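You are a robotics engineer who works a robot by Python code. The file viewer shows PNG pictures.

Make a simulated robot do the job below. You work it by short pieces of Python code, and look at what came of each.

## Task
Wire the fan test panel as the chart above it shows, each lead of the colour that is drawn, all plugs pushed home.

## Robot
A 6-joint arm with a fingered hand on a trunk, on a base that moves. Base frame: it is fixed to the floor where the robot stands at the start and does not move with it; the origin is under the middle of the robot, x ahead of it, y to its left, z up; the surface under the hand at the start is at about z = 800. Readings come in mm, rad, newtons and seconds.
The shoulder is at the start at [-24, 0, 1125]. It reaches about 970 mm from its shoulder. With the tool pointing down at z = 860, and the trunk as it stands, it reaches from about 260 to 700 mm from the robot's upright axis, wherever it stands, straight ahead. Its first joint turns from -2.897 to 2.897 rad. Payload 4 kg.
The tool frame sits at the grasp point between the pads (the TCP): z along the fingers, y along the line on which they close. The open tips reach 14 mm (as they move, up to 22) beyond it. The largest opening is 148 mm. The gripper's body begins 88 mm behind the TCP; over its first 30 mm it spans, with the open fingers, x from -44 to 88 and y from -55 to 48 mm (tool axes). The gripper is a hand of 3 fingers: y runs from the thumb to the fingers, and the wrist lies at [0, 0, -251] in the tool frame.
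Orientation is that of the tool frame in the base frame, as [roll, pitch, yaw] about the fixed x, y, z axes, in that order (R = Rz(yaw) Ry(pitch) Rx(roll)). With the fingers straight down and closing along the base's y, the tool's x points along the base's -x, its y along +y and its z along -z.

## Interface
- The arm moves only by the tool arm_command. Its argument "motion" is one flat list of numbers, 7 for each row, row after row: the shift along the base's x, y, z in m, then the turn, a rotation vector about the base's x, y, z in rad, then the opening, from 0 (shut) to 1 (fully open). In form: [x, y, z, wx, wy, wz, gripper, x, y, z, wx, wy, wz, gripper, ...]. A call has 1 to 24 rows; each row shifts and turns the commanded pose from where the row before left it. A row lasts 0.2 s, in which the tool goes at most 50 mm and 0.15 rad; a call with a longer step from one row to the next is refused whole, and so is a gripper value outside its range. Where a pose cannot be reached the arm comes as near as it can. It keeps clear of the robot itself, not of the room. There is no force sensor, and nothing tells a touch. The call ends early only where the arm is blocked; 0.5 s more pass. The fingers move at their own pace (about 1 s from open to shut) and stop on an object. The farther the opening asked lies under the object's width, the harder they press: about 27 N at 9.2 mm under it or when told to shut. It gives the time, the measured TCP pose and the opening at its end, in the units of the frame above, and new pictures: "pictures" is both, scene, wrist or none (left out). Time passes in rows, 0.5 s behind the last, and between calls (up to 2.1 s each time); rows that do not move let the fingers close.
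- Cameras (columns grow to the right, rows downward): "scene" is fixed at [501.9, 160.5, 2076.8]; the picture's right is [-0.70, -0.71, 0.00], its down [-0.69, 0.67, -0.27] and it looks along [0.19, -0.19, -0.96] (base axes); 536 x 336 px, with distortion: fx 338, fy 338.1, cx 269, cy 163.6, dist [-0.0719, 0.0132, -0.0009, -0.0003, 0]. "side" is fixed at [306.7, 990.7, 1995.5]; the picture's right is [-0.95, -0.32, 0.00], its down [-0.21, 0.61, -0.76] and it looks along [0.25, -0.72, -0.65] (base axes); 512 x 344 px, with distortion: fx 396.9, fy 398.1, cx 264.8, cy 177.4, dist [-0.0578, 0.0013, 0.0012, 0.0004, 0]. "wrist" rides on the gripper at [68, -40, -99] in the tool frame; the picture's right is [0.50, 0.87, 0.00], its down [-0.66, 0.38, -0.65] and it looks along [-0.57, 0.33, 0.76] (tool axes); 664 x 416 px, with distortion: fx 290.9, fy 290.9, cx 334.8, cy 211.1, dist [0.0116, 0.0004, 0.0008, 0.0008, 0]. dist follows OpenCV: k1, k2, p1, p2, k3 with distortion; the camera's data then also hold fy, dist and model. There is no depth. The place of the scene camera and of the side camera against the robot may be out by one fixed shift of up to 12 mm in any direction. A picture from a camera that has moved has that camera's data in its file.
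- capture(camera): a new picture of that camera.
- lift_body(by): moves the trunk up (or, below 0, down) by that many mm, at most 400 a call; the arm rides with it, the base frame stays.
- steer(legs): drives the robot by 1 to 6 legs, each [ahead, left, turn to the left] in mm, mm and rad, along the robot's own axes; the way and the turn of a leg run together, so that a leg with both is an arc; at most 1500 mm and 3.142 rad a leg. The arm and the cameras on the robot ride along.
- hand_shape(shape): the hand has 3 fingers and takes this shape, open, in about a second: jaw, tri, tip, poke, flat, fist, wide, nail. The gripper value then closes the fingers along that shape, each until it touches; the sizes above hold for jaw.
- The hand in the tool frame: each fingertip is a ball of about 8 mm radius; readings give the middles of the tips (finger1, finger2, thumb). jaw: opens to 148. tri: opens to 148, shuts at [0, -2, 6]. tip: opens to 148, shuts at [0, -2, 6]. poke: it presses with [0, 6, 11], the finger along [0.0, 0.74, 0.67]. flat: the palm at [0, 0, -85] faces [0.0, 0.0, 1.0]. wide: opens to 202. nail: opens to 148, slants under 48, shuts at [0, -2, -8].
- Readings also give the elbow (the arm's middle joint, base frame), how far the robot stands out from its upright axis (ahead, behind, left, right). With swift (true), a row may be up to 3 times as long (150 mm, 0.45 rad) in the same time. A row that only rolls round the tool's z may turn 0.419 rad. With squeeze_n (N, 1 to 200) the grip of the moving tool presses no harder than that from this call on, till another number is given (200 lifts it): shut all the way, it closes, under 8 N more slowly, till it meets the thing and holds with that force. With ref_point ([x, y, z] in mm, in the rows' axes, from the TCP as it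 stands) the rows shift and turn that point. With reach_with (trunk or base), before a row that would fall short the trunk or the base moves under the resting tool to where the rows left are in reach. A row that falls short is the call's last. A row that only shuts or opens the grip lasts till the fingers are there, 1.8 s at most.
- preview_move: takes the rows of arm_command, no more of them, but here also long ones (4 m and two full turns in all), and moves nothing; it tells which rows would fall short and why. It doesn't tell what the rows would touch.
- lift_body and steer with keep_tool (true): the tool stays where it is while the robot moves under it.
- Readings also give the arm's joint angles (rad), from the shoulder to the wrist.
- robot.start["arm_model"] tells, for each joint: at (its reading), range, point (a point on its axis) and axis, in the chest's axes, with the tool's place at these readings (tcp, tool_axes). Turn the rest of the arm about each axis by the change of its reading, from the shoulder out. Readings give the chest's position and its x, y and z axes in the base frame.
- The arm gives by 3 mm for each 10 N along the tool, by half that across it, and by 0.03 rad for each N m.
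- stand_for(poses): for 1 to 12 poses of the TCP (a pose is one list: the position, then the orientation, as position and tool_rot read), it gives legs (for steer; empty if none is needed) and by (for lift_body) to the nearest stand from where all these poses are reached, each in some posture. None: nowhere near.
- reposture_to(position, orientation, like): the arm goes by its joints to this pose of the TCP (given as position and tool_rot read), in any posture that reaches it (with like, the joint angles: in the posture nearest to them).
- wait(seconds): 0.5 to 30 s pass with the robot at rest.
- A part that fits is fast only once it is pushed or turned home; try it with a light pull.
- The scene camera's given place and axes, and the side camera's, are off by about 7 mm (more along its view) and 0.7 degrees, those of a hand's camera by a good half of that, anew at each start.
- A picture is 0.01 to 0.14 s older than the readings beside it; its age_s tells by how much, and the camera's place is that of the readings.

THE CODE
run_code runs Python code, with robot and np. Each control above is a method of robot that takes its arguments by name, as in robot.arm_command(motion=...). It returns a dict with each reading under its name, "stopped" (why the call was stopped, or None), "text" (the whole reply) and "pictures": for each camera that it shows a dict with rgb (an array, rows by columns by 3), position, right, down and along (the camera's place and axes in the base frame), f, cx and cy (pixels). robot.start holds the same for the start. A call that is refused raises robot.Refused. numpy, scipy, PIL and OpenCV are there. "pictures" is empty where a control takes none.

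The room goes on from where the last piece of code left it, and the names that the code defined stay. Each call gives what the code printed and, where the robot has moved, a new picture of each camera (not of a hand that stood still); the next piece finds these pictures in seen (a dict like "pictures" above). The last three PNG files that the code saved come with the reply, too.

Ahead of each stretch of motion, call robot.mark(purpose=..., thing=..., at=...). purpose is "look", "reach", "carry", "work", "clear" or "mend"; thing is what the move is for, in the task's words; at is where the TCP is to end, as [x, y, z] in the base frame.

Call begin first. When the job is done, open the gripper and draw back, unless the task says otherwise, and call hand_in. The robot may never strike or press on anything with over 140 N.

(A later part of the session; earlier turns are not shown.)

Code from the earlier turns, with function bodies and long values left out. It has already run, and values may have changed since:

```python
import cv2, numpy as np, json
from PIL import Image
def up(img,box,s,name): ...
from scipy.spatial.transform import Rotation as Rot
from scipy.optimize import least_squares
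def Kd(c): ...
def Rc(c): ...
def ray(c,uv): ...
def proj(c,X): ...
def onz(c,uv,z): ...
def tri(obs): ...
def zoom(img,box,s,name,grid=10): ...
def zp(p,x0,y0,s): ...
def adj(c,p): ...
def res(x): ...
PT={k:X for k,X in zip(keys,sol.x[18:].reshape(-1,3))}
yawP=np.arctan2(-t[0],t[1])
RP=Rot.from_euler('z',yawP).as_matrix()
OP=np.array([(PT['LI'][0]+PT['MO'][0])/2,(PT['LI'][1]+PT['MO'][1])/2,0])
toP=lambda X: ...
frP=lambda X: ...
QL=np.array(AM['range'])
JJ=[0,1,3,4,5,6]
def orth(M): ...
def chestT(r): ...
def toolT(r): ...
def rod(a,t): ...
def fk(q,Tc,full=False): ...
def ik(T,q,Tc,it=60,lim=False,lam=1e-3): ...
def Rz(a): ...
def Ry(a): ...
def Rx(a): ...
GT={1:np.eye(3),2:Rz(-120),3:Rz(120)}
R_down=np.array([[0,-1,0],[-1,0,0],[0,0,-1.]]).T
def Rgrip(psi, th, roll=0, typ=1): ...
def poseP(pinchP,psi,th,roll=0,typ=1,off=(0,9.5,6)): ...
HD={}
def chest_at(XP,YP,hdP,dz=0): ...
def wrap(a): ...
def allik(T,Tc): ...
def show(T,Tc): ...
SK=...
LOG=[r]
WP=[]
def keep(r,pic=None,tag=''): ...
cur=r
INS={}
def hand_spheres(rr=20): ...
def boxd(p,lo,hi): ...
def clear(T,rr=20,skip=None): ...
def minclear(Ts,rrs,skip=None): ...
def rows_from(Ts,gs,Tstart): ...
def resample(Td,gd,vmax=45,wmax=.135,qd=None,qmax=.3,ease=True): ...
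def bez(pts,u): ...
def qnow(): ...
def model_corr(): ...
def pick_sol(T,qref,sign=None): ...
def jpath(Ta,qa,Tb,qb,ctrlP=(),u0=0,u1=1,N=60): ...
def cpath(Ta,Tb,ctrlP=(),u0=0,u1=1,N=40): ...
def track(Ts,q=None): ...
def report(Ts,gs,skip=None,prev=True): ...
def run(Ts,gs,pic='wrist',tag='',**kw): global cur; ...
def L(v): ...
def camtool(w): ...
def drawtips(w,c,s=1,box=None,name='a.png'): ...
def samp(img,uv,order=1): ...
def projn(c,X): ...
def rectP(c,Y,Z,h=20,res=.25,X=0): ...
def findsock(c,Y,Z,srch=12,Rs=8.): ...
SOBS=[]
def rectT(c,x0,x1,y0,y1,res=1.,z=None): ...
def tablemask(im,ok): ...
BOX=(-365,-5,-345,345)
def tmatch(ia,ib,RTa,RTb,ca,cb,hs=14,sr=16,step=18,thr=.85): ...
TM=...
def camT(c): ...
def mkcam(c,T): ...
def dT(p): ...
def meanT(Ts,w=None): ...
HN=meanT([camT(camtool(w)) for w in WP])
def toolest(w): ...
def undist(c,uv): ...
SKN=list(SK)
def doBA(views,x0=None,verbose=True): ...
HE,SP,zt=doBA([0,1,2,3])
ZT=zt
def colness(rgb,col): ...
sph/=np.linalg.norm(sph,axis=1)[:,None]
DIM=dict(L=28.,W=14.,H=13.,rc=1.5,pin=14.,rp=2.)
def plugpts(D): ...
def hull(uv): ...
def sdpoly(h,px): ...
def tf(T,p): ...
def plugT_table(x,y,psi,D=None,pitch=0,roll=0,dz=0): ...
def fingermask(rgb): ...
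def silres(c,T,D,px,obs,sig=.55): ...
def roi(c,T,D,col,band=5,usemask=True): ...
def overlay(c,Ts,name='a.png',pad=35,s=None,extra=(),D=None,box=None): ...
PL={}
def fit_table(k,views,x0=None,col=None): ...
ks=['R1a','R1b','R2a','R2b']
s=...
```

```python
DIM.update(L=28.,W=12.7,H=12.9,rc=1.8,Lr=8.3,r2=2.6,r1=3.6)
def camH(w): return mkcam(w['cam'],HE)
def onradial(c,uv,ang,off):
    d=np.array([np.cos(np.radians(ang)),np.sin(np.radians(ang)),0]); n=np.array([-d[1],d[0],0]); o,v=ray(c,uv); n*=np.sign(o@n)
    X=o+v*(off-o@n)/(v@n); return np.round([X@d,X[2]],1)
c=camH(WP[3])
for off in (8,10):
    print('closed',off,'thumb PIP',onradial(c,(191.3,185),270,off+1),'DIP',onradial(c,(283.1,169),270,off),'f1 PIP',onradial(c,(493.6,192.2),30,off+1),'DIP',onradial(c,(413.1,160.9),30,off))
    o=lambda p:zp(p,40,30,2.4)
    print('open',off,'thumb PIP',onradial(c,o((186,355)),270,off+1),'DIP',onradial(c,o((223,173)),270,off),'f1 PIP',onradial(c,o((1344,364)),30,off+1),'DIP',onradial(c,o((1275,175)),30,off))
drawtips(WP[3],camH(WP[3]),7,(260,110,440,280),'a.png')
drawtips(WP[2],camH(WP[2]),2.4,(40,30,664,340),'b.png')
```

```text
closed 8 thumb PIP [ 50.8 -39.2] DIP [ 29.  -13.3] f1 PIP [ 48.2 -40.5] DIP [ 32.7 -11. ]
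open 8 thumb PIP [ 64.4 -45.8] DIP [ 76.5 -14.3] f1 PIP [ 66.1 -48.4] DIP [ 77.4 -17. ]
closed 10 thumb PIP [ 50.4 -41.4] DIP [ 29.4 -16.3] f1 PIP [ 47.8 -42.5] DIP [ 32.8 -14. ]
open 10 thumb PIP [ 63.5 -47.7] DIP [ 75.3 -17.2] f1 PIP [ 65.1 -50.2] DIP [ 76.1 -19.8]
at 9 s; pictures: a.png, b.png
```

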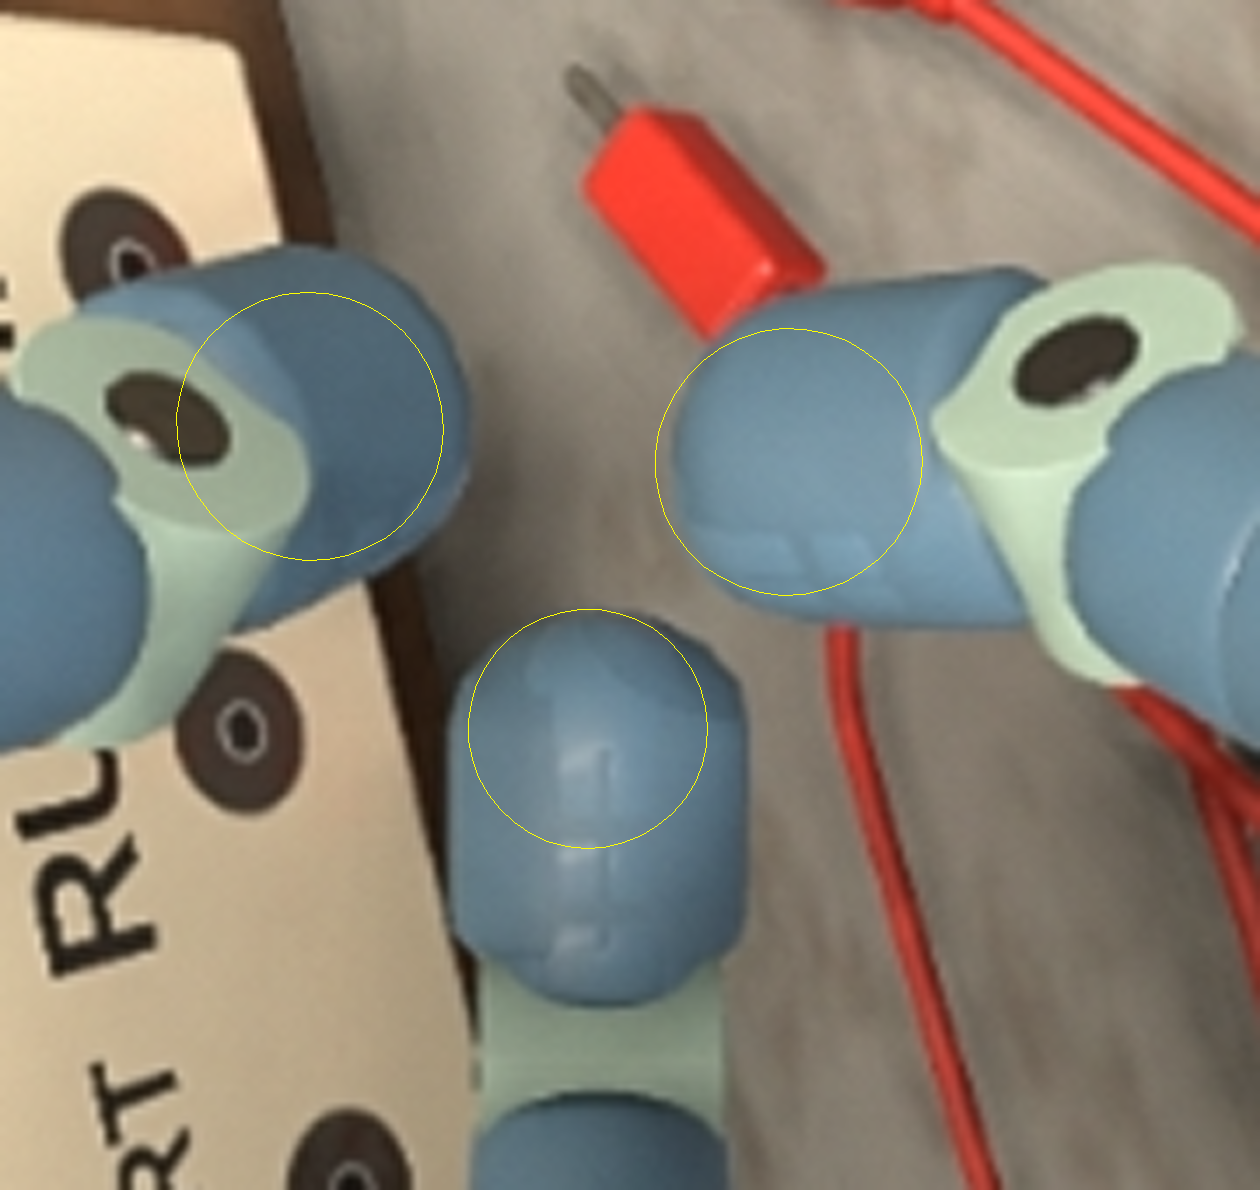

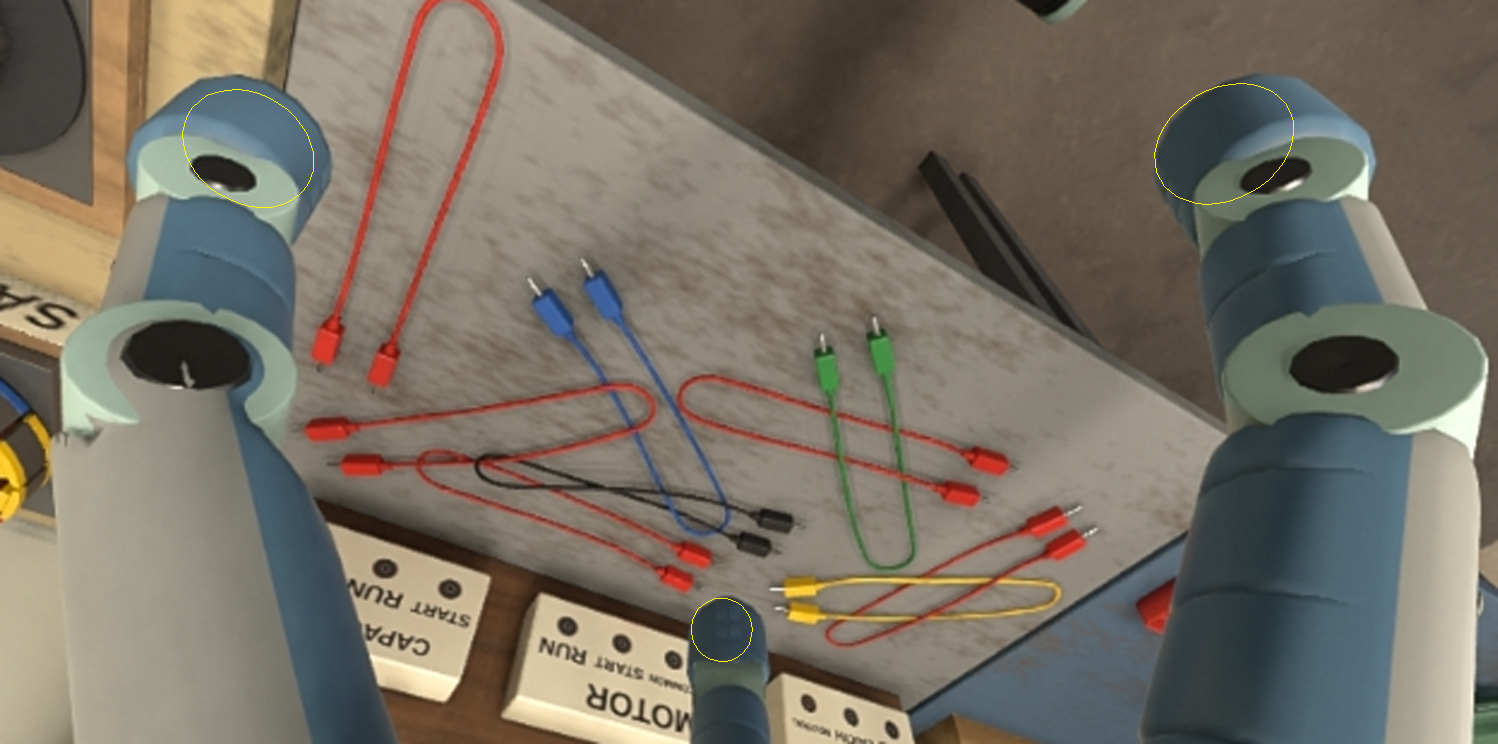

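```python
def reframe():
    global RP,OP,yawP,SK,SP,PL
    Sw={k:frP(v) for k,v in SP.items()}; Pw={k:(frP([v[0],v[1],0]),v[2]+np.degrees(yawP)) for k,v in PL.items()}
    a=np.polyfit([v[1] for v in SP.values()],[v[0] for v in SP.values()],1)
    OP=frP([a[1],0,0]); yawP=yawP-np.arctan(a[0]); RP=Rot.from_euler('z',yawP).as_matrix()
    SP={k:toP(v) for k,v in Sw.items()}; SK={k:(v[1],v[2]) for k,v in SP.items()}
    PL={k:np.array([*toP(p)[:2],h-np.degrees(yawP)]) for k,(p,h) in Pw.items()}
reframe(); print({k:np.round(v,1) for k,v in PL.items()})
def hand_spheres(rr=20):
    S=[]; u=np.clip((rr-16)/66,-.15,1)
    for a in (30,150,270):
        d=np.array([np.cos(np.radians(a)),np.sin(np.radians(a)),0])
        J=np.array([[rr,4+2*u,8],[31+46*u,-11-4*u,9.5],[49+16*u,-39-8*u,11],[39,-88,11]])
        for j in range(3):
            for s in (0,.5) if j<2 else (0,.33,.66,1):
                q=J[j]*(1-s)+J[j+1]*s; S.append((*(d*q[0]+[0,0,q[1]]),q[2]))
        for z in (-95,-115): S.append((*(d*36+[0,0,z]),14))
    for z in (-120,-150,-190): S.append((0,0,z,38))
    S.append((0,0,-251,60)); S.append((72,-42,-108,20)); S.append((50,-29,-130,15))
    return np.array(S)
def g2r(g): return np.interp(g,[0,.2,1],[8,14.5,82])
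def report(Ts,gs,skip=None,prev=True):
    qs=track(Ts); print(len(Ts),'rows; q end',np.round(np.degrees(qs[-1][JJ])),'max step',np.round(np.degrees(np.abs(np.diff(np.vstack([qnow(),qs]),axis=0)).max(0)[JJ])),'margin',np.round(np.degrees(np.minimum(qs-QL[:,0],QL[:,1]-qs).min(0)[JJ])))
    print('clear',minclear(Ts,[max(14,g2r(g)) for g in gs],skip))
    if prev:
        rows=rows_from(Ts,gs,toolT(cur))[:24]; print(robot.preview_move(motion=rows.ravel().tolist())['text'].split('fingertips')[0].strip())
OFF={1:(0,8.6,3.6)}
def gripT(k,th=50,u=22,h=8.5,typ=1,back=0,side=0,dpsi=0,roll=0):
    x,y,psi=PL[k]; f=Rz(psi)@[1,0,0]; l=Rz(psi)@[0,1,0]
    return poseP(np.array([x,y,ZT+h])-(u+back)*f+side*l,psi+dpsi,th,roll,typ,OFF[typ])
# best estimate of the true tool pose, and moves made relative to it
def est(): 
    w=WP[-1]
    if w['r']['t']==cur['t']: return camT(w['fit'])@np.linalg.inv(HE) if 'fit' in w else toolest(w)
    return toolT(cur)
def run(Ts,gs,pic='wrist',tag='',T0_=None,**kw):
    global cur
    rows=rows_from(Ts,gs,est() if T0_ is None else T0_)
    for i in range(0,len(rows),24):
        cur=robot.arm_command(motion=rows[i:i+24].ravel().tolist(),**kw); LOG.append(cur)
        if cur['stopped']: print('STOPPED',cur['stopped'],cur['text']);break
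    i=keep(cur,tag=tag); T=est(); e=(T[:3,3]-Ts[-1][:3,3])@RP
    print('view',i,'t',cur['t'],'TCP_P',np.round(toP(T[:3,3]),1),'err',np.round(e,1),np.round(np.degrees(Rot.from_matrix(T[:3,:3]@Ts[-1][:3,:3].T).as_rotvec()@RP),2),'q',np.round(np.degrees(qnow()[JJ])),'w',cur['grip_width'],cur['fingertips'])
    return i
Tg=gripT('R2b'); print(clear(Tg,20))
Tp=gripT('R2b',h=30,back=4)
Td=cpath(est(),Tp); Ts,gs=resample(Td,np.interp(np.linspace(0,1,len(Td)),[0,.3,1],[.29,.29,.29]),vmax=35); report(Ts,gs)
i=run(Ts,gs,tag='preR2b')
zoom(WP[i]['cam']['rgb'],(220,80,480,300),5,'a.png',20)
```

```text
{'R1a': array([-114.3, -303.6,   -1.2]), 'R1b': array([-113.7, -267.8,   -1. ]), 'R2a': array([ -42.9, -299.7,  -54. ]), 'R2b': array([ -20.2, -271.5,  -60.8]), 'R3a': array([-24.6,  23.3,  81.6]), 'R3b': array([-61.5,  21. ,  85.5]), 'Ka': array([-101.1,   56.9,   94. ]), 'Kb': array([-135.4,   56. ,   99.9]), 'Ba': array([-231.3, -195.3, -127.1]), 'Bb': array([-257.8, -172.9, -126.7]), 'R4a': array([-233.8,  162. ,   99.6]), 'R4b': array([-269.2,  156. ,   96.4]), 'Ga': array([-281.8,  -16.7, -137.5]), 'Gb': array([-312.9,    3.4, -133.8]), 'Ya': array([-39. , 120.8, -74.7]), 'Yb': array([-62.1, 100.4, -45.4]), 'R5a': array([-243.9,  268.6,  168.1]), 'R5b': array([-255. ,  236.7,  157.4])}
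{'table': (-0.9, 0), 'low': (13.4, 15), 'up': (65.8, 33), 'board': (39.3, 14), 'right': (123.3, 20)}
4 rows; q end [ 10.  34.  77. -63.  40. -84.] max step [1. 4. 4. 2. 0. 2.] margin [154.  84.  61. 101.  74.  84.]
clear {'table': (19.7, 0, 3), 'low': (5.1, 14, 3)}
every row is in reach
view 4 t 10.4 TCP_P [ -31.3 -252.3  836.2] err [ 0.2 -1.1 -0.9] [-0.12  0.02 -0.07] q [ 10.  34.  76. -63.  40. -84.] w 42.4 [[25.2, 14.5, 5.9], [-25.5, 15.1, 6.1], [-0.1, -28.7, 6.5]]
at 10 s; pictures: scene, wrist, side, a.png
```

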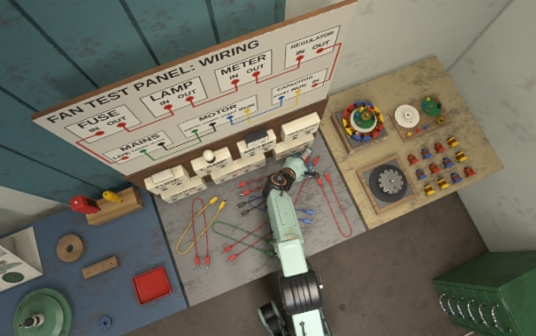

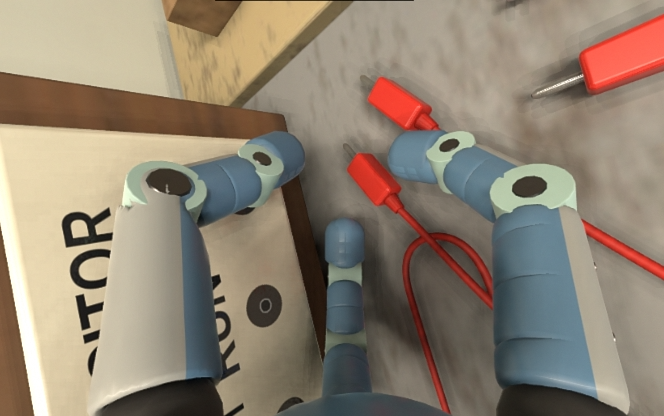

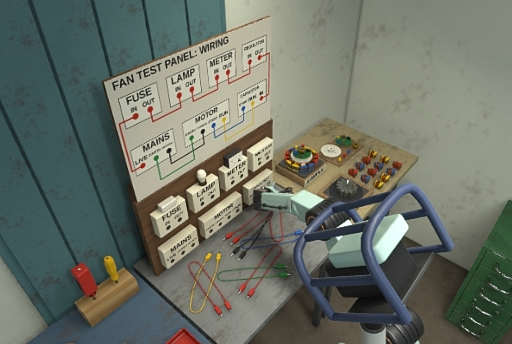

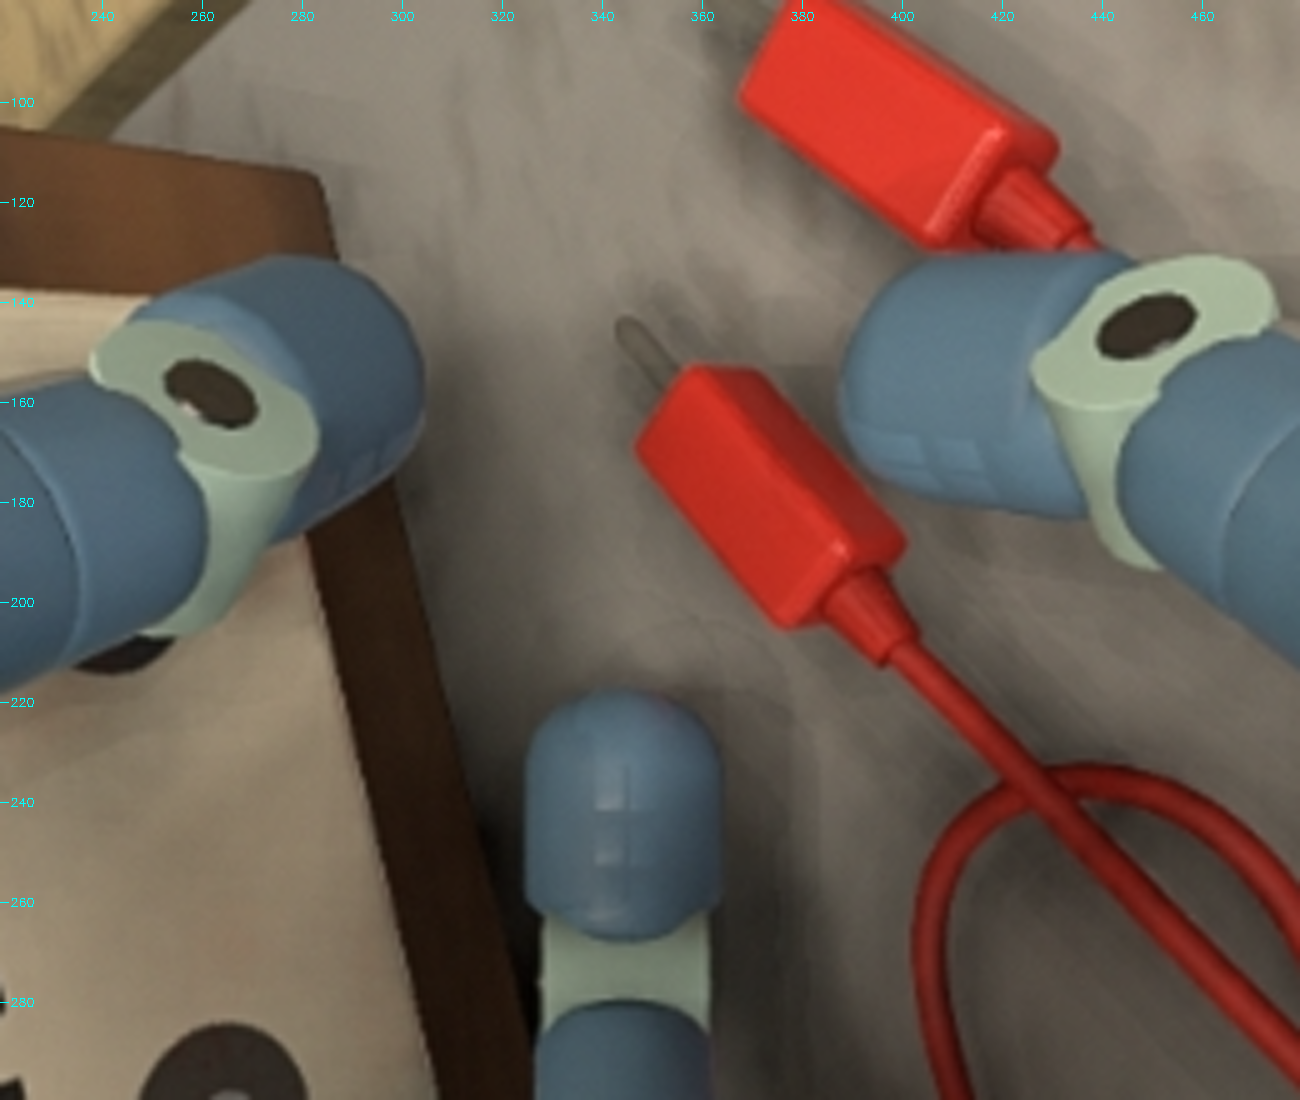

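```python
def addview(i,refs=(),srch=4):
    w=WP[i]; w['fit']=mkcam(w['cam'],toolest(w)@HE); c=w['fit']; n=[]
    SOBS[:]=[o for o in SOBS if o[0]!=i]; TM[:]=[m for m in TM if m[0]!=i]
    for k,(Y,Z) in SK.items():
        if k in INS: continue
        o=findsock(c,Y,Z,srch,8.3)
        if o and o['score']>.7 and o['rms']<.25 and abs(o['R']-8.4)<.35 and o['n']>=28: SOBS.append((i,k,o['uv'])); n.append((k,round(o['Y']-Y,1),round(o['Z']-Z,1),o['n']))
    a=rectT(c,*BOX)
    for j in refs:
        m=tmatch(i,j,a,rectT(WP[j]['fit'],*BOX),c,WP[j]['fit'],hs=9,sr=5,step=9,thr=.9); TM.extend(m); n.append((j,len(m)))
    print('view',i,n)
addview(4,[3,2])
BAV=[0,1,2,3,4]
HE,SP,ZT=doBA(BAV); reframe()
for k in('R2b','R2a'):
    print(k,fit_table(k,[3,4]),fit_table(k,[4]))
overlay(WP[4]['fit'],[plugT_table(*PL[k]) for k in ('R2a','R2b')]);
drawtips(WP[4],camH(WP[4]),6,(250,110,460,290),'b.png')
```

```text
view 4 [('cR', np.float64(0.3), np.float64(-0.3), 48), (3, 10), (2, 2)]
H pos [ 65.84 -40.45 -99.51] +- [1.48 0.98 1.82] rot [-0.06 -0.51 -0.05] [0.07 0.11 0.14]
panel X -0.3 yaw -0.005 z [ 865.97 1026.22  798.08] [1.76 1.57 1.45 1.61]
{'live': np.float64(257.9), 'earth': np.float64(209.8), 'neut': np.float64(161.7), 'mE': np.float64(71.9), 'mC': np.float64(23.7), 'mS': np.float64(-24.3), 'mR': np.float64(-72.2), 'cS': np.float64(-167.1), 'cR': np.float64(-215.3), 'cI': np.float64(-263.2), 'FI': np.float64(243.8), 'FO': np.float64(195.9), 'LI': np.float64(100.0), 'LO': np.float64(45.9), 'MI': np.float64(-56.2), 'MO': np.float64(-104.3), 'RI': np.float64(-206.2), 'RO': np.float64(-254.2)}
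rms sock px 0.03794836836614989 table 0.18146683717433845
[[-0.03  0.15  0.02 -0.05 -0.02  0.  ]
 [-0.03 -0.06  0.04  0.05 -0.01 -0.01]
 [ 0.18 -0.16 -0.09  0.08  0.02 -0.02]
 [-0.41  0.17 -0.01 -0.01 -0.01  0.02]
 [ 0.2  -0.14  0.04 -0.05  0.01  0.03]]
R2b (array([ -20.211504  , -272.15038688,  -60.72534627]), np.float64(0.06864343509463271)) (array([ -20.23672368, -272.19188832,  -60.75483465]), np.float64(0.07390572905262265))
R2a (array([ -42.90722434, -300.36395904,  -54.20400081]), np.float64(0.08794214240749315)) (array([ -42.91330058, -300.40462516,  -54.27182365]), np.float64(0.09108131877133745))
overlay origin [306  39] scale 5
at 10 s; pictures: a.png, b.png
```

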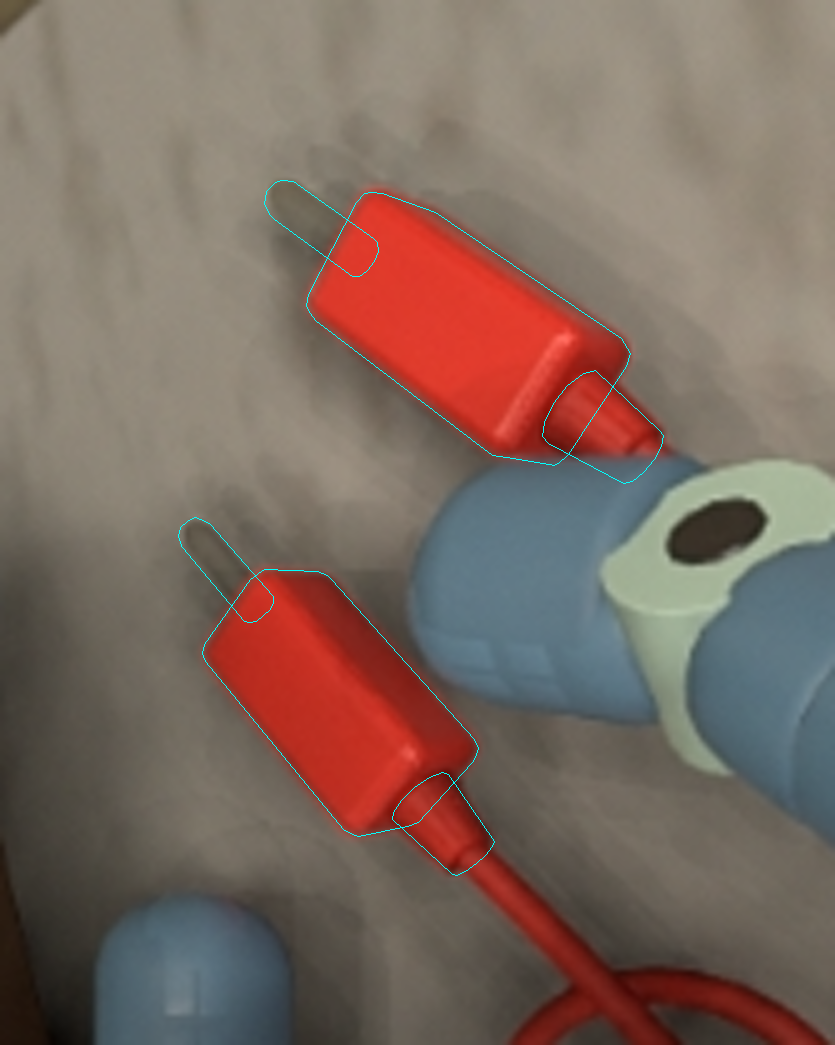

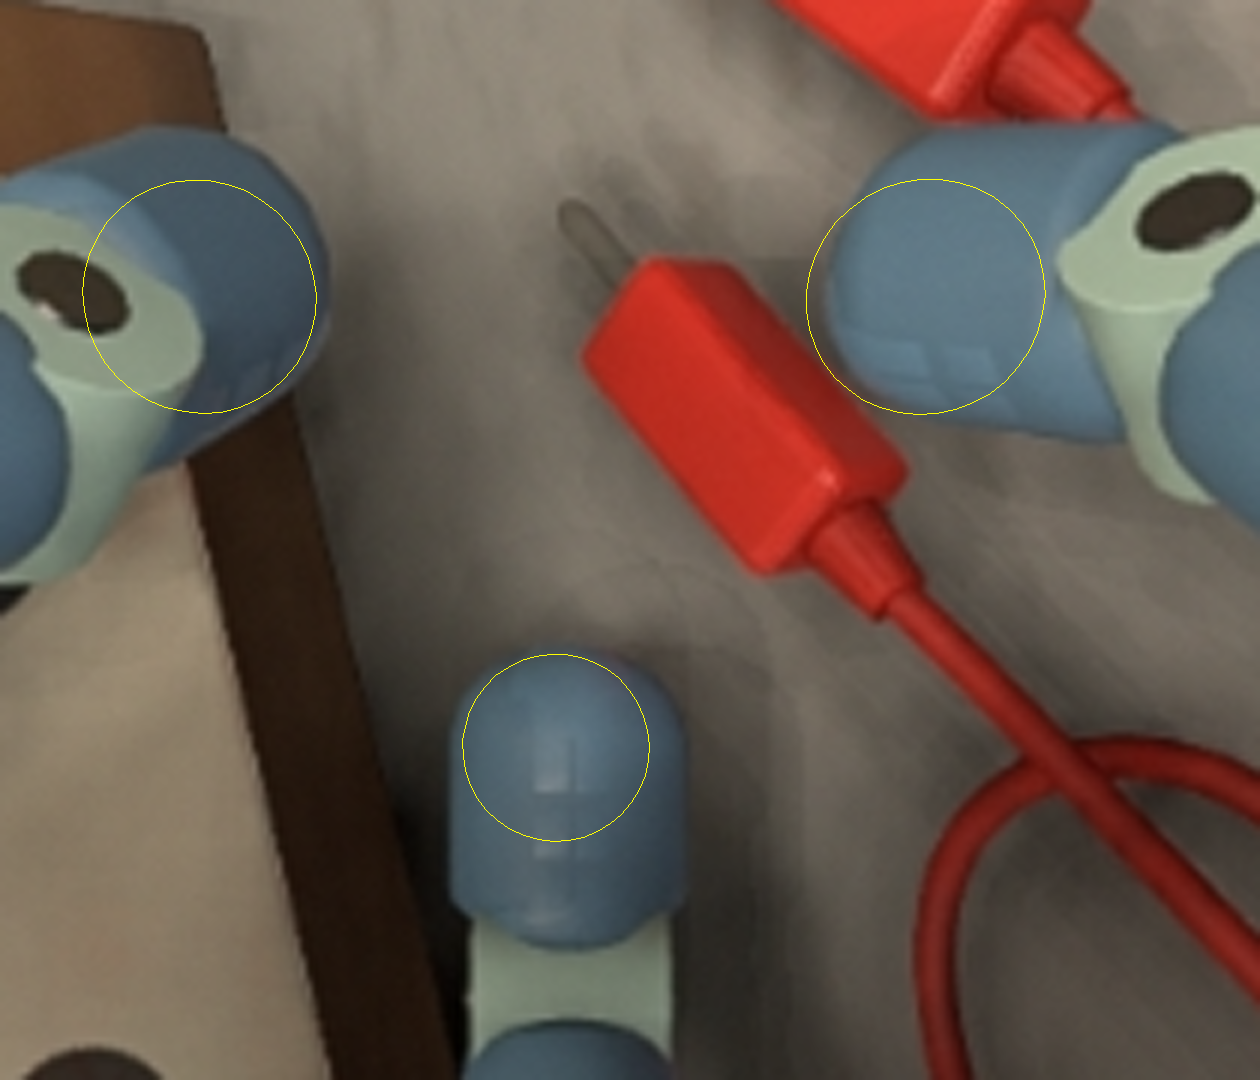

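```python
UV0=projn(camH(WP[4]),np.array([0,0,6.]))+[2.4,-1.2]; N0=undist(WP[0]['cam'],[UV0])[0]
import inspect
def doBA(views,verbose=True):
    nv=len(views); vi={v:i for i,v in enumerate(views)}; TE=[toolest(WP[v]) for v in views]
    so=[o for o in SOBS if o[0] in vi]; tm=[m for m in TM if m[0] in vi and m[2] in vi]
    sI=np.array([vi[o[0]] for o in so]); sK=np.array([SKN.index(o[1]) for o in so]); sN=undist(WP[0]['cam'],[o[2] for o in so])
    tA=np.array([vi[m[0]] for m in tm]);tB=np.array([vi[m[2]] for m in tm]); nA=undist(WP[0]['cam'],[m[1] for m in tm]); nB=undist(WP[0]['cam'],[m[3] for m in tm])
    Y0=np.array([SK[k][0] for k in SKN],float); up_=np.array([SK[k][1]>900 for k in SKN]); li=SKN.index('LI'); lo=SKN.index('LO')
    def unpack(x):
        H=HN@dT(x[:6]); S=np.c_[np.zeros(18),Y0+x[11:29],np.where(up_,1027+x[9],867+x[8])]; S[:,0]=x[6]-x[7]*S[:,1]
        Cs=np.array([TE[i]@dT(x[29+6*i:35+6*i])@H for i in range(nv)]); return H,S,799.5+x[10],Cs
    def f(x):
        H,S,zt,Cs=unpack(x); Sw=frP(S)
        Xc=np.einsum('nij,ni->nj',Cs[sI,:3,:3],Sw[sK]-Cs[sI,:3,3]); r1=(Xc[:,:2]/Xc[:,2:]-sN[:,:2])*291/.15
        d=np.einsum('nij,nj->ni',Cs[tA,:3,:3],nA); X=Cs[tA,:3,3]+d*((zt-Cs[tA,2,3])/d[:,2])[:,None]
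        Xc=np.einsum('nij,ni->nj',Cs[tB,:3,:3],X-Cs[tB,:3,3]); r2=(Xc[:,:2]/Xc[:,2:]-nB[:,:2])*291/.35
        r2=r2/np.sqrt(np.sqrt(1+(r2**2).sum(1,keepdims=True)))
        pv=x[29:].reshape(-1,6); p=(np.array([0,0,6.])-H[:3,3])@H[:3,:3]
        return np.r_[r1.ravel(),r2.ravel(),x[:3]/3,x[3:6]/.005,x[11:29]/10,(pv[:,:3]/.6).ravel(),(pv[:,3:]/.0015).ravel(),(p[:2]/p[2]-N0[:2])*291/np.array([.6,1.2]),(S[li,1]-S[lo,1]-48)/.3]
    s=least_squares(f,np.zeros(29+6*nv),x_scale=np.r_[[1]*3,[.003]*3,1,.003,[1]*21,([1]*3+[.003]*3)*nv]); H,S,zt,Cs=unpack(s.x)
    sg=np.sqrt(np.diag(np.linalg.inv(s.jac.T@s.jac)))
    if verbose:
        print('H pos',np.round(H[:3,3],2),'+-',np.round(sg[:3],2),'rot',np.round(np.degrees(s.x[3:6]),2))
        print('panel X',round(s.x[6],2),'yaw',round(np.degrees(s.x[7]),3),'z',np.round([867+s.x[8],1027+s.x[9],zt],2),np.round(sg[[6,8,9,10]],2))
        print({k:float(round(S[i,1],1)) for i,k in enumerate(SKN)})
        print('rms sock px',np.sqrt(np.mean(s.fun[:2*len(so)]**2))*.15); print(np.round(s.x[29:].reshape(-1,6)*[1,1,1,57,57,57],2)[-4:])
    for v,C in zip(views,Cs): WP[v]['fit']=mkcam(WP[v]['cam'],C)
    return H,{k:S[i] for i,k in enumerate(SKN)},zt
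HE,SP,ZT=doBA(BAV); reframe()
for k in('R2b','R2a'): print(k,fit_table(k,[4]))
Tp=gripT('R2b',h=22)
Ts=[meanT([est(),Tp],[2,1]),meanT([est(),Tp],[1,2]),Tp]; gs=[.24,.19,.19]; report(Ts,gs,prev=False)
i=run(Ts,gs,tag='pre2')
drawtips(WP[i],camH(WP[i]),6,(250,110,460,290),'b.png')
```

```text
H pos [ 64.8  -41.15 -99.48] +- [0.37 0.49 1.67] rot [-0.09 -0.47 -0.12]
panel X 0.53 yaw 0.075 z [ 866.5  1026.59  798.59] [1.52 1.36 1.33 1.44]
{'live': 257.7, 'earth': 209.7, 'neut': 161.6, 'mE': 71.9, 'mC': 23.6, 'mS': -24.3, 'mR': -72.2, 'cS': -167.0, 'cR': -215.2, 'cI': -263.0, 'FI': 243.6, 'FO': 195.8, 'LI': 94.0, 'LO': 45.9, 'MI': -56.1, 'MO': -104.2, 'RI': -206.1, 'RO': -254.0}
rms sock px 0.037160227297043366
[[ 0.01  0.03  0.07  0.05 -0.01 -0.01]
 [ 0.14 -0.04 -0.2   0.08  0.02 -0.02]
 [-0.32  0.14  0.09 -0.01 -0.02  0.02]
 [ 0.24 -0.13  0.04 -0.05  0.01  0.03]]
R2b (array([ -20.12695712, -272.00016924,  -60.75512745]), np.float64(0.07382431986273906))
R2a (array([ -42.78229162, -300.20829945,  -54.27508172]), np.float64(0.09075938731823274))
3 rows; q end [ 10.  35.  76. -63.  40. -83.] max step [0. 0. 0. 0. 0. 0.] margin [154.  83.  71. 101.  75.  88.]
clear {'table': (14.9, 0, 2), 'low': (5.3, 14, 0)}
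view 5 t 11.5 TCP_P [ -28.8 -254.9  829.6] err [0.7 0.3 0.1] [-0.11 -0.06 -0.16] q [ 10.  35.  76. -63.  40. -83.] w 28.1 [[14.7, 8.3, 2.4], [-14.0, 7.9, 3.3], [-0.2, -19.0, 4.6]]
at 11 s; pictures: scene, wrist, side, b.png
```

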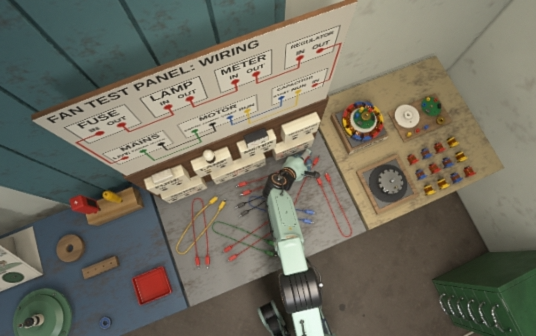

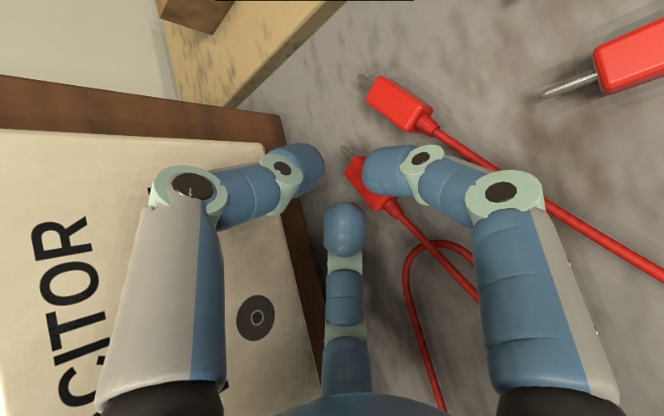

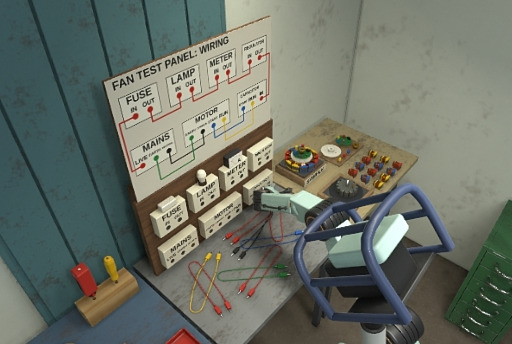

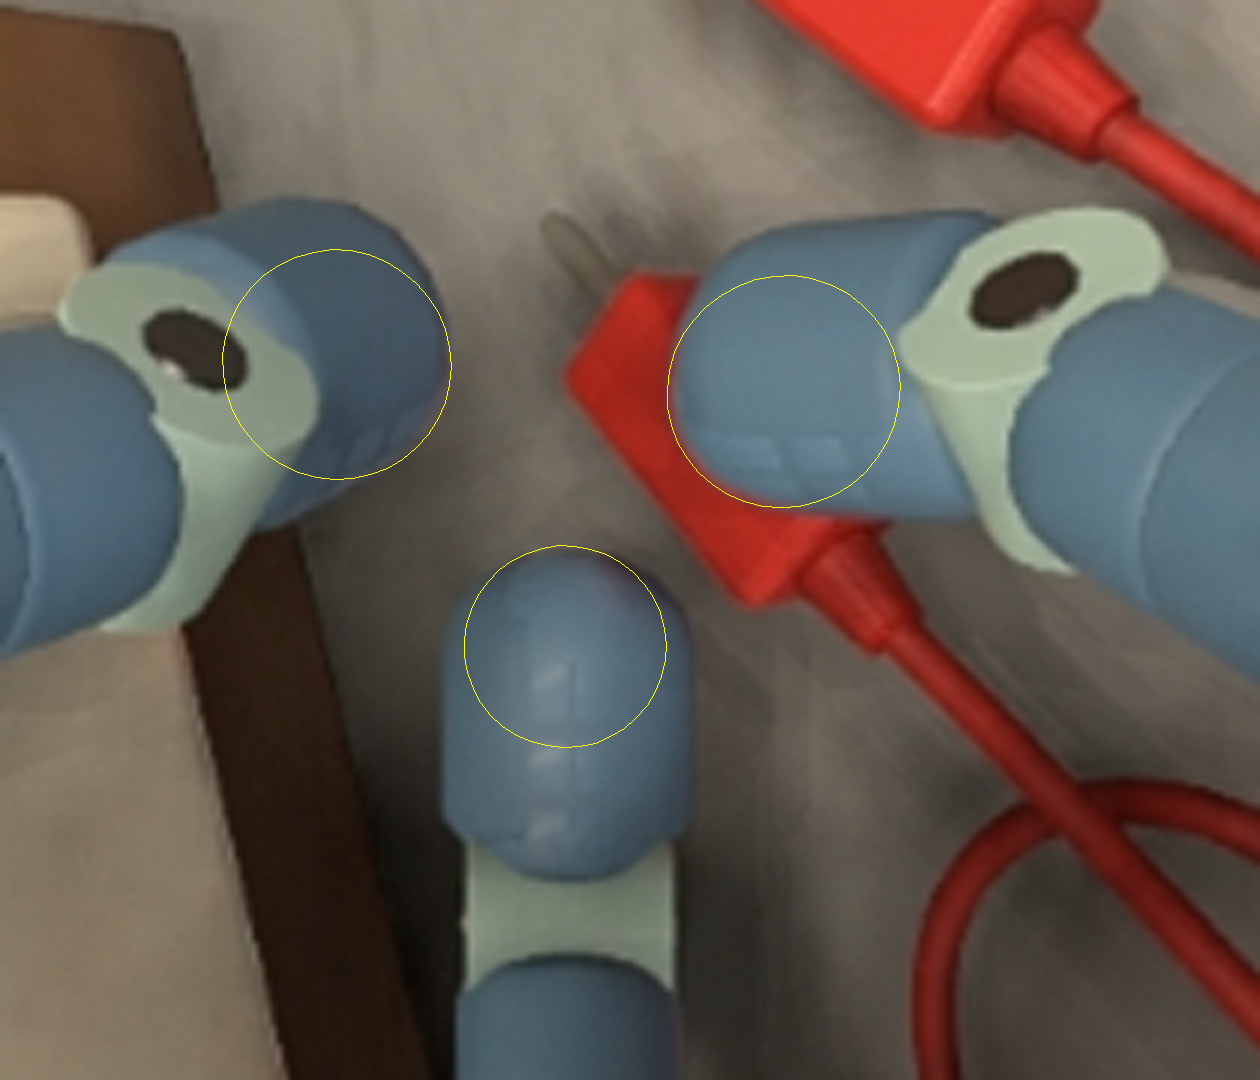

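```python
Tp=gripT('R2b',h=14)
Ts=[meanT([est(),Tp],[4,1]),Tp]; gs=[.215,.215]
i=run(Ts,gs,tag='pre3')
drawtips(WP[i],camH(WP[i]),6,(250,110,460,290),'b.png')
def tipsP(): return toP(tf(est(),cur['fingertips']))
def tips_in(k): 
    return np.round(tf(np.linalg.inv(plugT_table(*PL[k])),tf(est(),cur['fingertips']))+[0,0,DIM['H']/2],1)
WP[i]['fit']=mkcam(WP[i]['cam'],toolest(WP[i])@HE)
print(fit_table('R2b',[i])); print(tips_in('R2b'))
```

```text
view 6 t 12.4 TCP_P [ -30.  -256.   821.8] err [-0.5 -0.8  0.3] [-0.16 -0.08  0.35] q [ 10.  35.  77. -65.  39. -82.] w 33.2 [[20.1, 11.1, 5.3], [-19.8, 11.0, 5.7], [0.0, -24.7, 5.8]]
(array([ -19.04019127, -272.31738711,  -61.16748433]), np.float64(0.08330918674033111))
[[-22.4 -21.8  11.3]
 [-22.5  18.1  11.1]
 [  0.7  -1.4  38.5]]
at 12 s; pictures: scene, wrist, side, b.png
```

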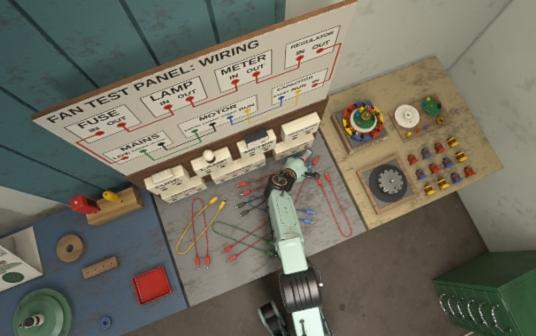

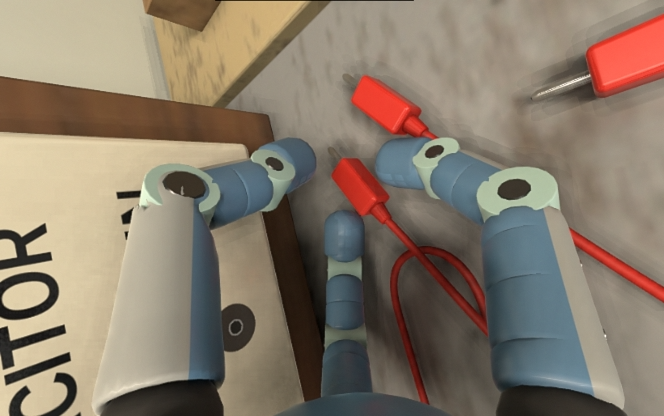

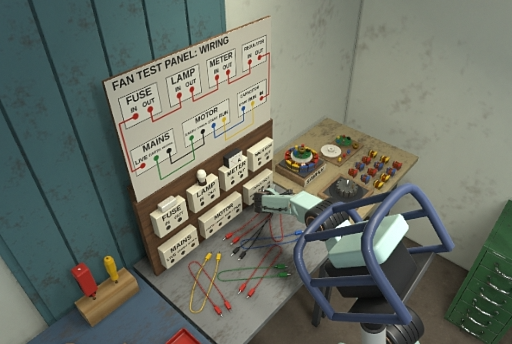

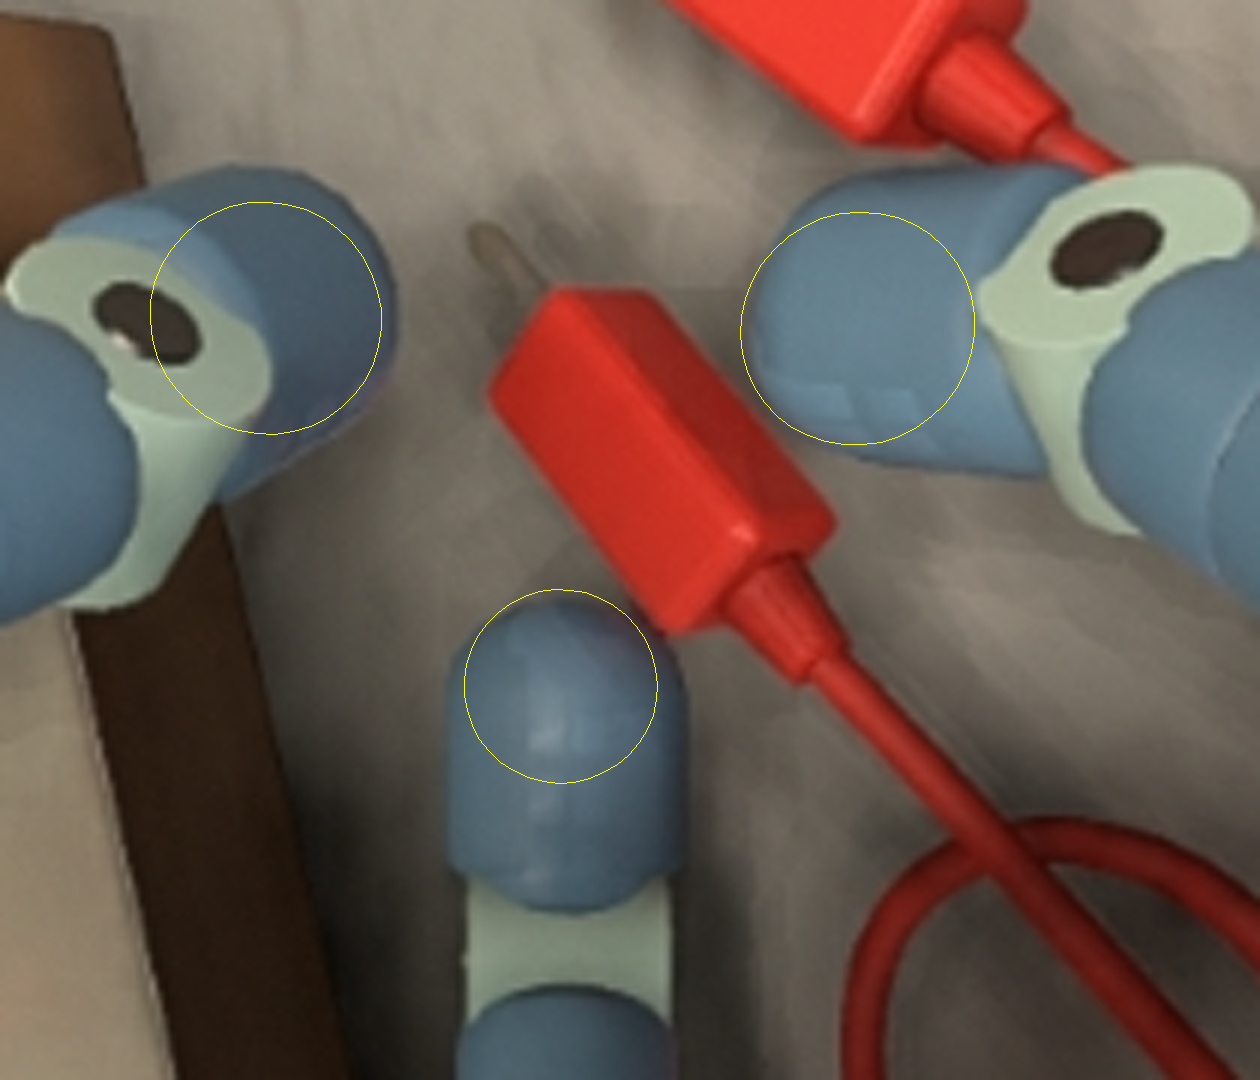

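```python
def shiftP(T,d): T=T.copy(); T[:3,3]+=RP@np.array(d,float); return T
l=Rz(PL['R2b'][2])@[0,1,0]
T1=shiftP(est(),1.6*l+[0,0,-3.2]); T2=shiftP(T1,[0,0,-2.0])
i=run([T1,T2,T2],[.215,0,0],tag='grip')
WP[i]['fit']=mkcam(WP[i]['cam'],toolest(WP[i])@HE)
print(fit_table('R2b',[i])); print(tips_in('R2b'))
overlay(WP[i]['fit'],[plugT_table(*PL['R2b'])],pad=60);
```

```text
view 7 t 13.5 TCP_P [ -28.8 -254.   817.3] err [-0.3  1.2  0.7] [ 0.07 -0.04 -0.02] q [ 10.  36.  76. -65.  39. -81.] w 10.8 [[13.1, 5.1, 6.0], [-12.6, 4.3, 5.7], [0.4, -13.6, 5.8]]
(array([ -16.72342228, -271.98928648,  -60.41845784]), np.float64(0.09390120621496435))
[[-20.3 -14.7  10.9]
 [-20.   11.   11.7]
 [ -8.5  -2.1  25.4]]
overlay origin [257  82] scale 5
at 14 s; pictures: scene, wrist, side, a.png
```

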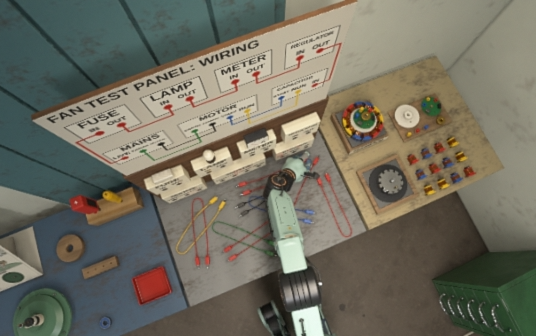

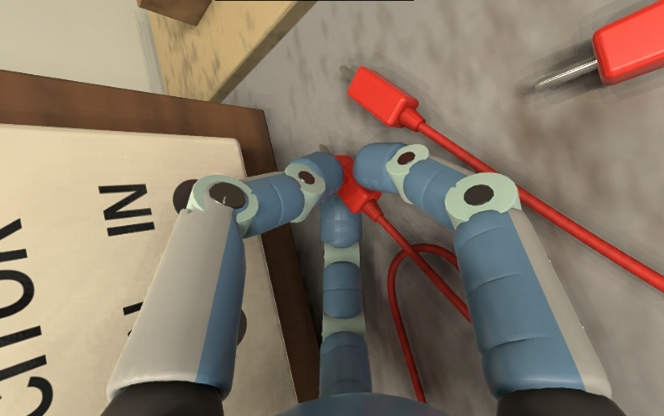

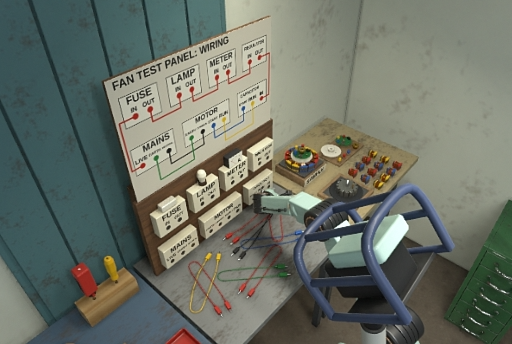

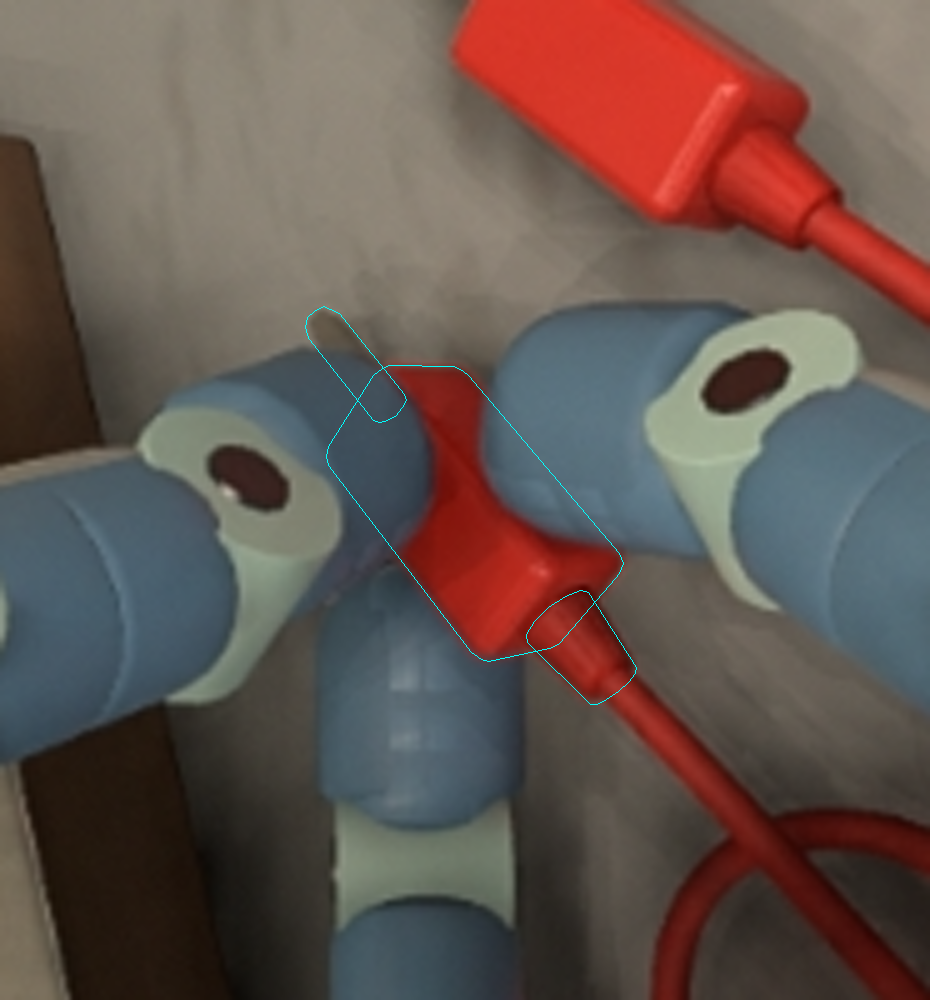

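```python
PAIR={1:(0,1,2),2:(2,1,0)}  # right finger, left finger, top finger (indices in fingertips)
PAIR[2]=(2,1,0)
def nominal_inhand(tips,typ,th=50,u=21,hz=2):
    tips=np.array(tips); Rg=Ry(-th)@R_down@GT[typ]   # tool axes in the plug frame
    mid=(tips[PAIR[typ][0]]+tips[PAIR[typ][1]])/2; T=np.eye(4); T[:3,:3]=Rg.T; T[:3,3]=mid+Rg.T@np.array([u,0,-hz]); return T,mid
def fit_hand(i,col,typ,G0=None,pin=None,verbose=True,sroll=2.,syaw=3.,bands=((7,1.5),(4,.8),(3,.55)),maskfn=None):
    w=WP[i]; c=camH(w); tips=np.array(w['r']['fingertips']); Gn,mid=nominal_inhand(tips,typ)
    G=Gn if G0 is None else G0
    a=tips[PAIR[typ][1]]-tips[PAIR[typ][0]]; a/=np.linalg.norm(a)
    for band,sig in bands:
        px,o=roi(c,G,DIM,col,band)
        if maskfn is not None: k=maskfn(px); px=px[k];o=o[k]
        def f(x):
            T=G@dT(x); r=silres(c,T,DIM,px,o,sig)/.35; r=r/(1+(r/1.)**2)**.25
            m=tf(np.linalg.inv(T),mid); n=Gn[:3,1]@T[:3,:3]
            pr=[m[1]/.35,np.degrees(n[2])/sroll,np.degrees(n[0])/syaw]
            if pin is not None: pr+=list((projn(c,tf(T,[DIM['pin']-2,0,0]))-pin)/.15)
            return np.r_[r,pr]
        s=least_squares(f,np.zeros(6),x_scale=[1,1,1,.03,.03,.03],diff_step=None); G=G@dT(s.x)
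    Rg=G[:3,:3].T@(R_down@GT[typ]).T; e=Rot.from_matrix(Rg).as_euler('yxz',degrees=True)
    if verbose: print('in hand: lean %.1f roll %.1f yaw %.1f'%(-e[0],e[1],e[2]),'tips in plug',np.round(tf(np.linalg.inv(G),tips),1).tolist(),'pin tip in tool',np.round(tf(G,[14,0,0]),2))
    return G
G=fit_hand(7,'R',1); overlay(camH(WP[7]),[G],pad=40)
def sockT(k,d=0,roll=0):
    T=np.eye(4);T[:3,:3]=RP@Rx(roll);T[:3,3]=frP([-d,*SK[k]]);return T
Tpre=sockT('cI',14+25)@np.linalg.inv(G); print(show(Tpre,chestT(cur)),clear(sockT('cI',0)@np.linalg.inv(G),14))
qb=pick_sol(Tpre,qnow(),-1)
p0=toP(est()[:3,3]); p1=toP(Tpre[:3,3])
Td,qd=jpath(est(),qnow(),Tpre,qb,[p0+[-10,5,35],p1+[-25,10,0]],u0=.12)
Ts,gs=resample(Td,np.zeros(len(Td)),qd=qd,vmax=30); report(Ts,gs)
print(np.round(np.degrees(track(Ts)[:,JJ])))
```

```text
in hand: lean 56.2 roll 1.8 yaw -3.5 tips in plug [[-20.4, -13.1, 1.5], [-18.6, 12.5, 3.2], [-9.4, -1.6, 17.6]] pin tip in tool [ -2.   -11.87  34.96]
overlay origin [279 104] scale 7
ok [ 33  24  96 101  29  69] | ok [  33   24   96  -79  -29 -111] {'table': (60.8, 2), 'low': (2.7, 20), 'up': (58.6, 24), 'board': (38.7, 20), 'right': (61.9, 34)}
9 rows; q end [  33.   24.   96.  -79.  -29. -111.] max step [3. 5. 6. 2. 9. 4.] margin [131.  85.  48.  85.  78.  61.]
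clear {'table': (17.6, 0, 0), 'low': (12.0, 14, 0)}
every row is in reach
[[  11.   33.   79.  -65.   37.  -82.]
 [  13.   28.   85.  -67.   29.  -85.]
 [  15.   25.   90.  -69.   21.  -89.]
 [  18.   23.   94.  -71.   12.  -93.]
 [  22.   21.   97.  -73.    3.  -97.]
 [  25.   20.   98.  -75.   -7. -101.]
 [  28.   20.   99.  -76.  -16. -105.]
 [  31.   22.   98.  -78.  -25. -109.]
 [  33.   24.   96.  -79.  -29. -111.]]
at 14 s; pictures: scene, wrist, side, a.png
```

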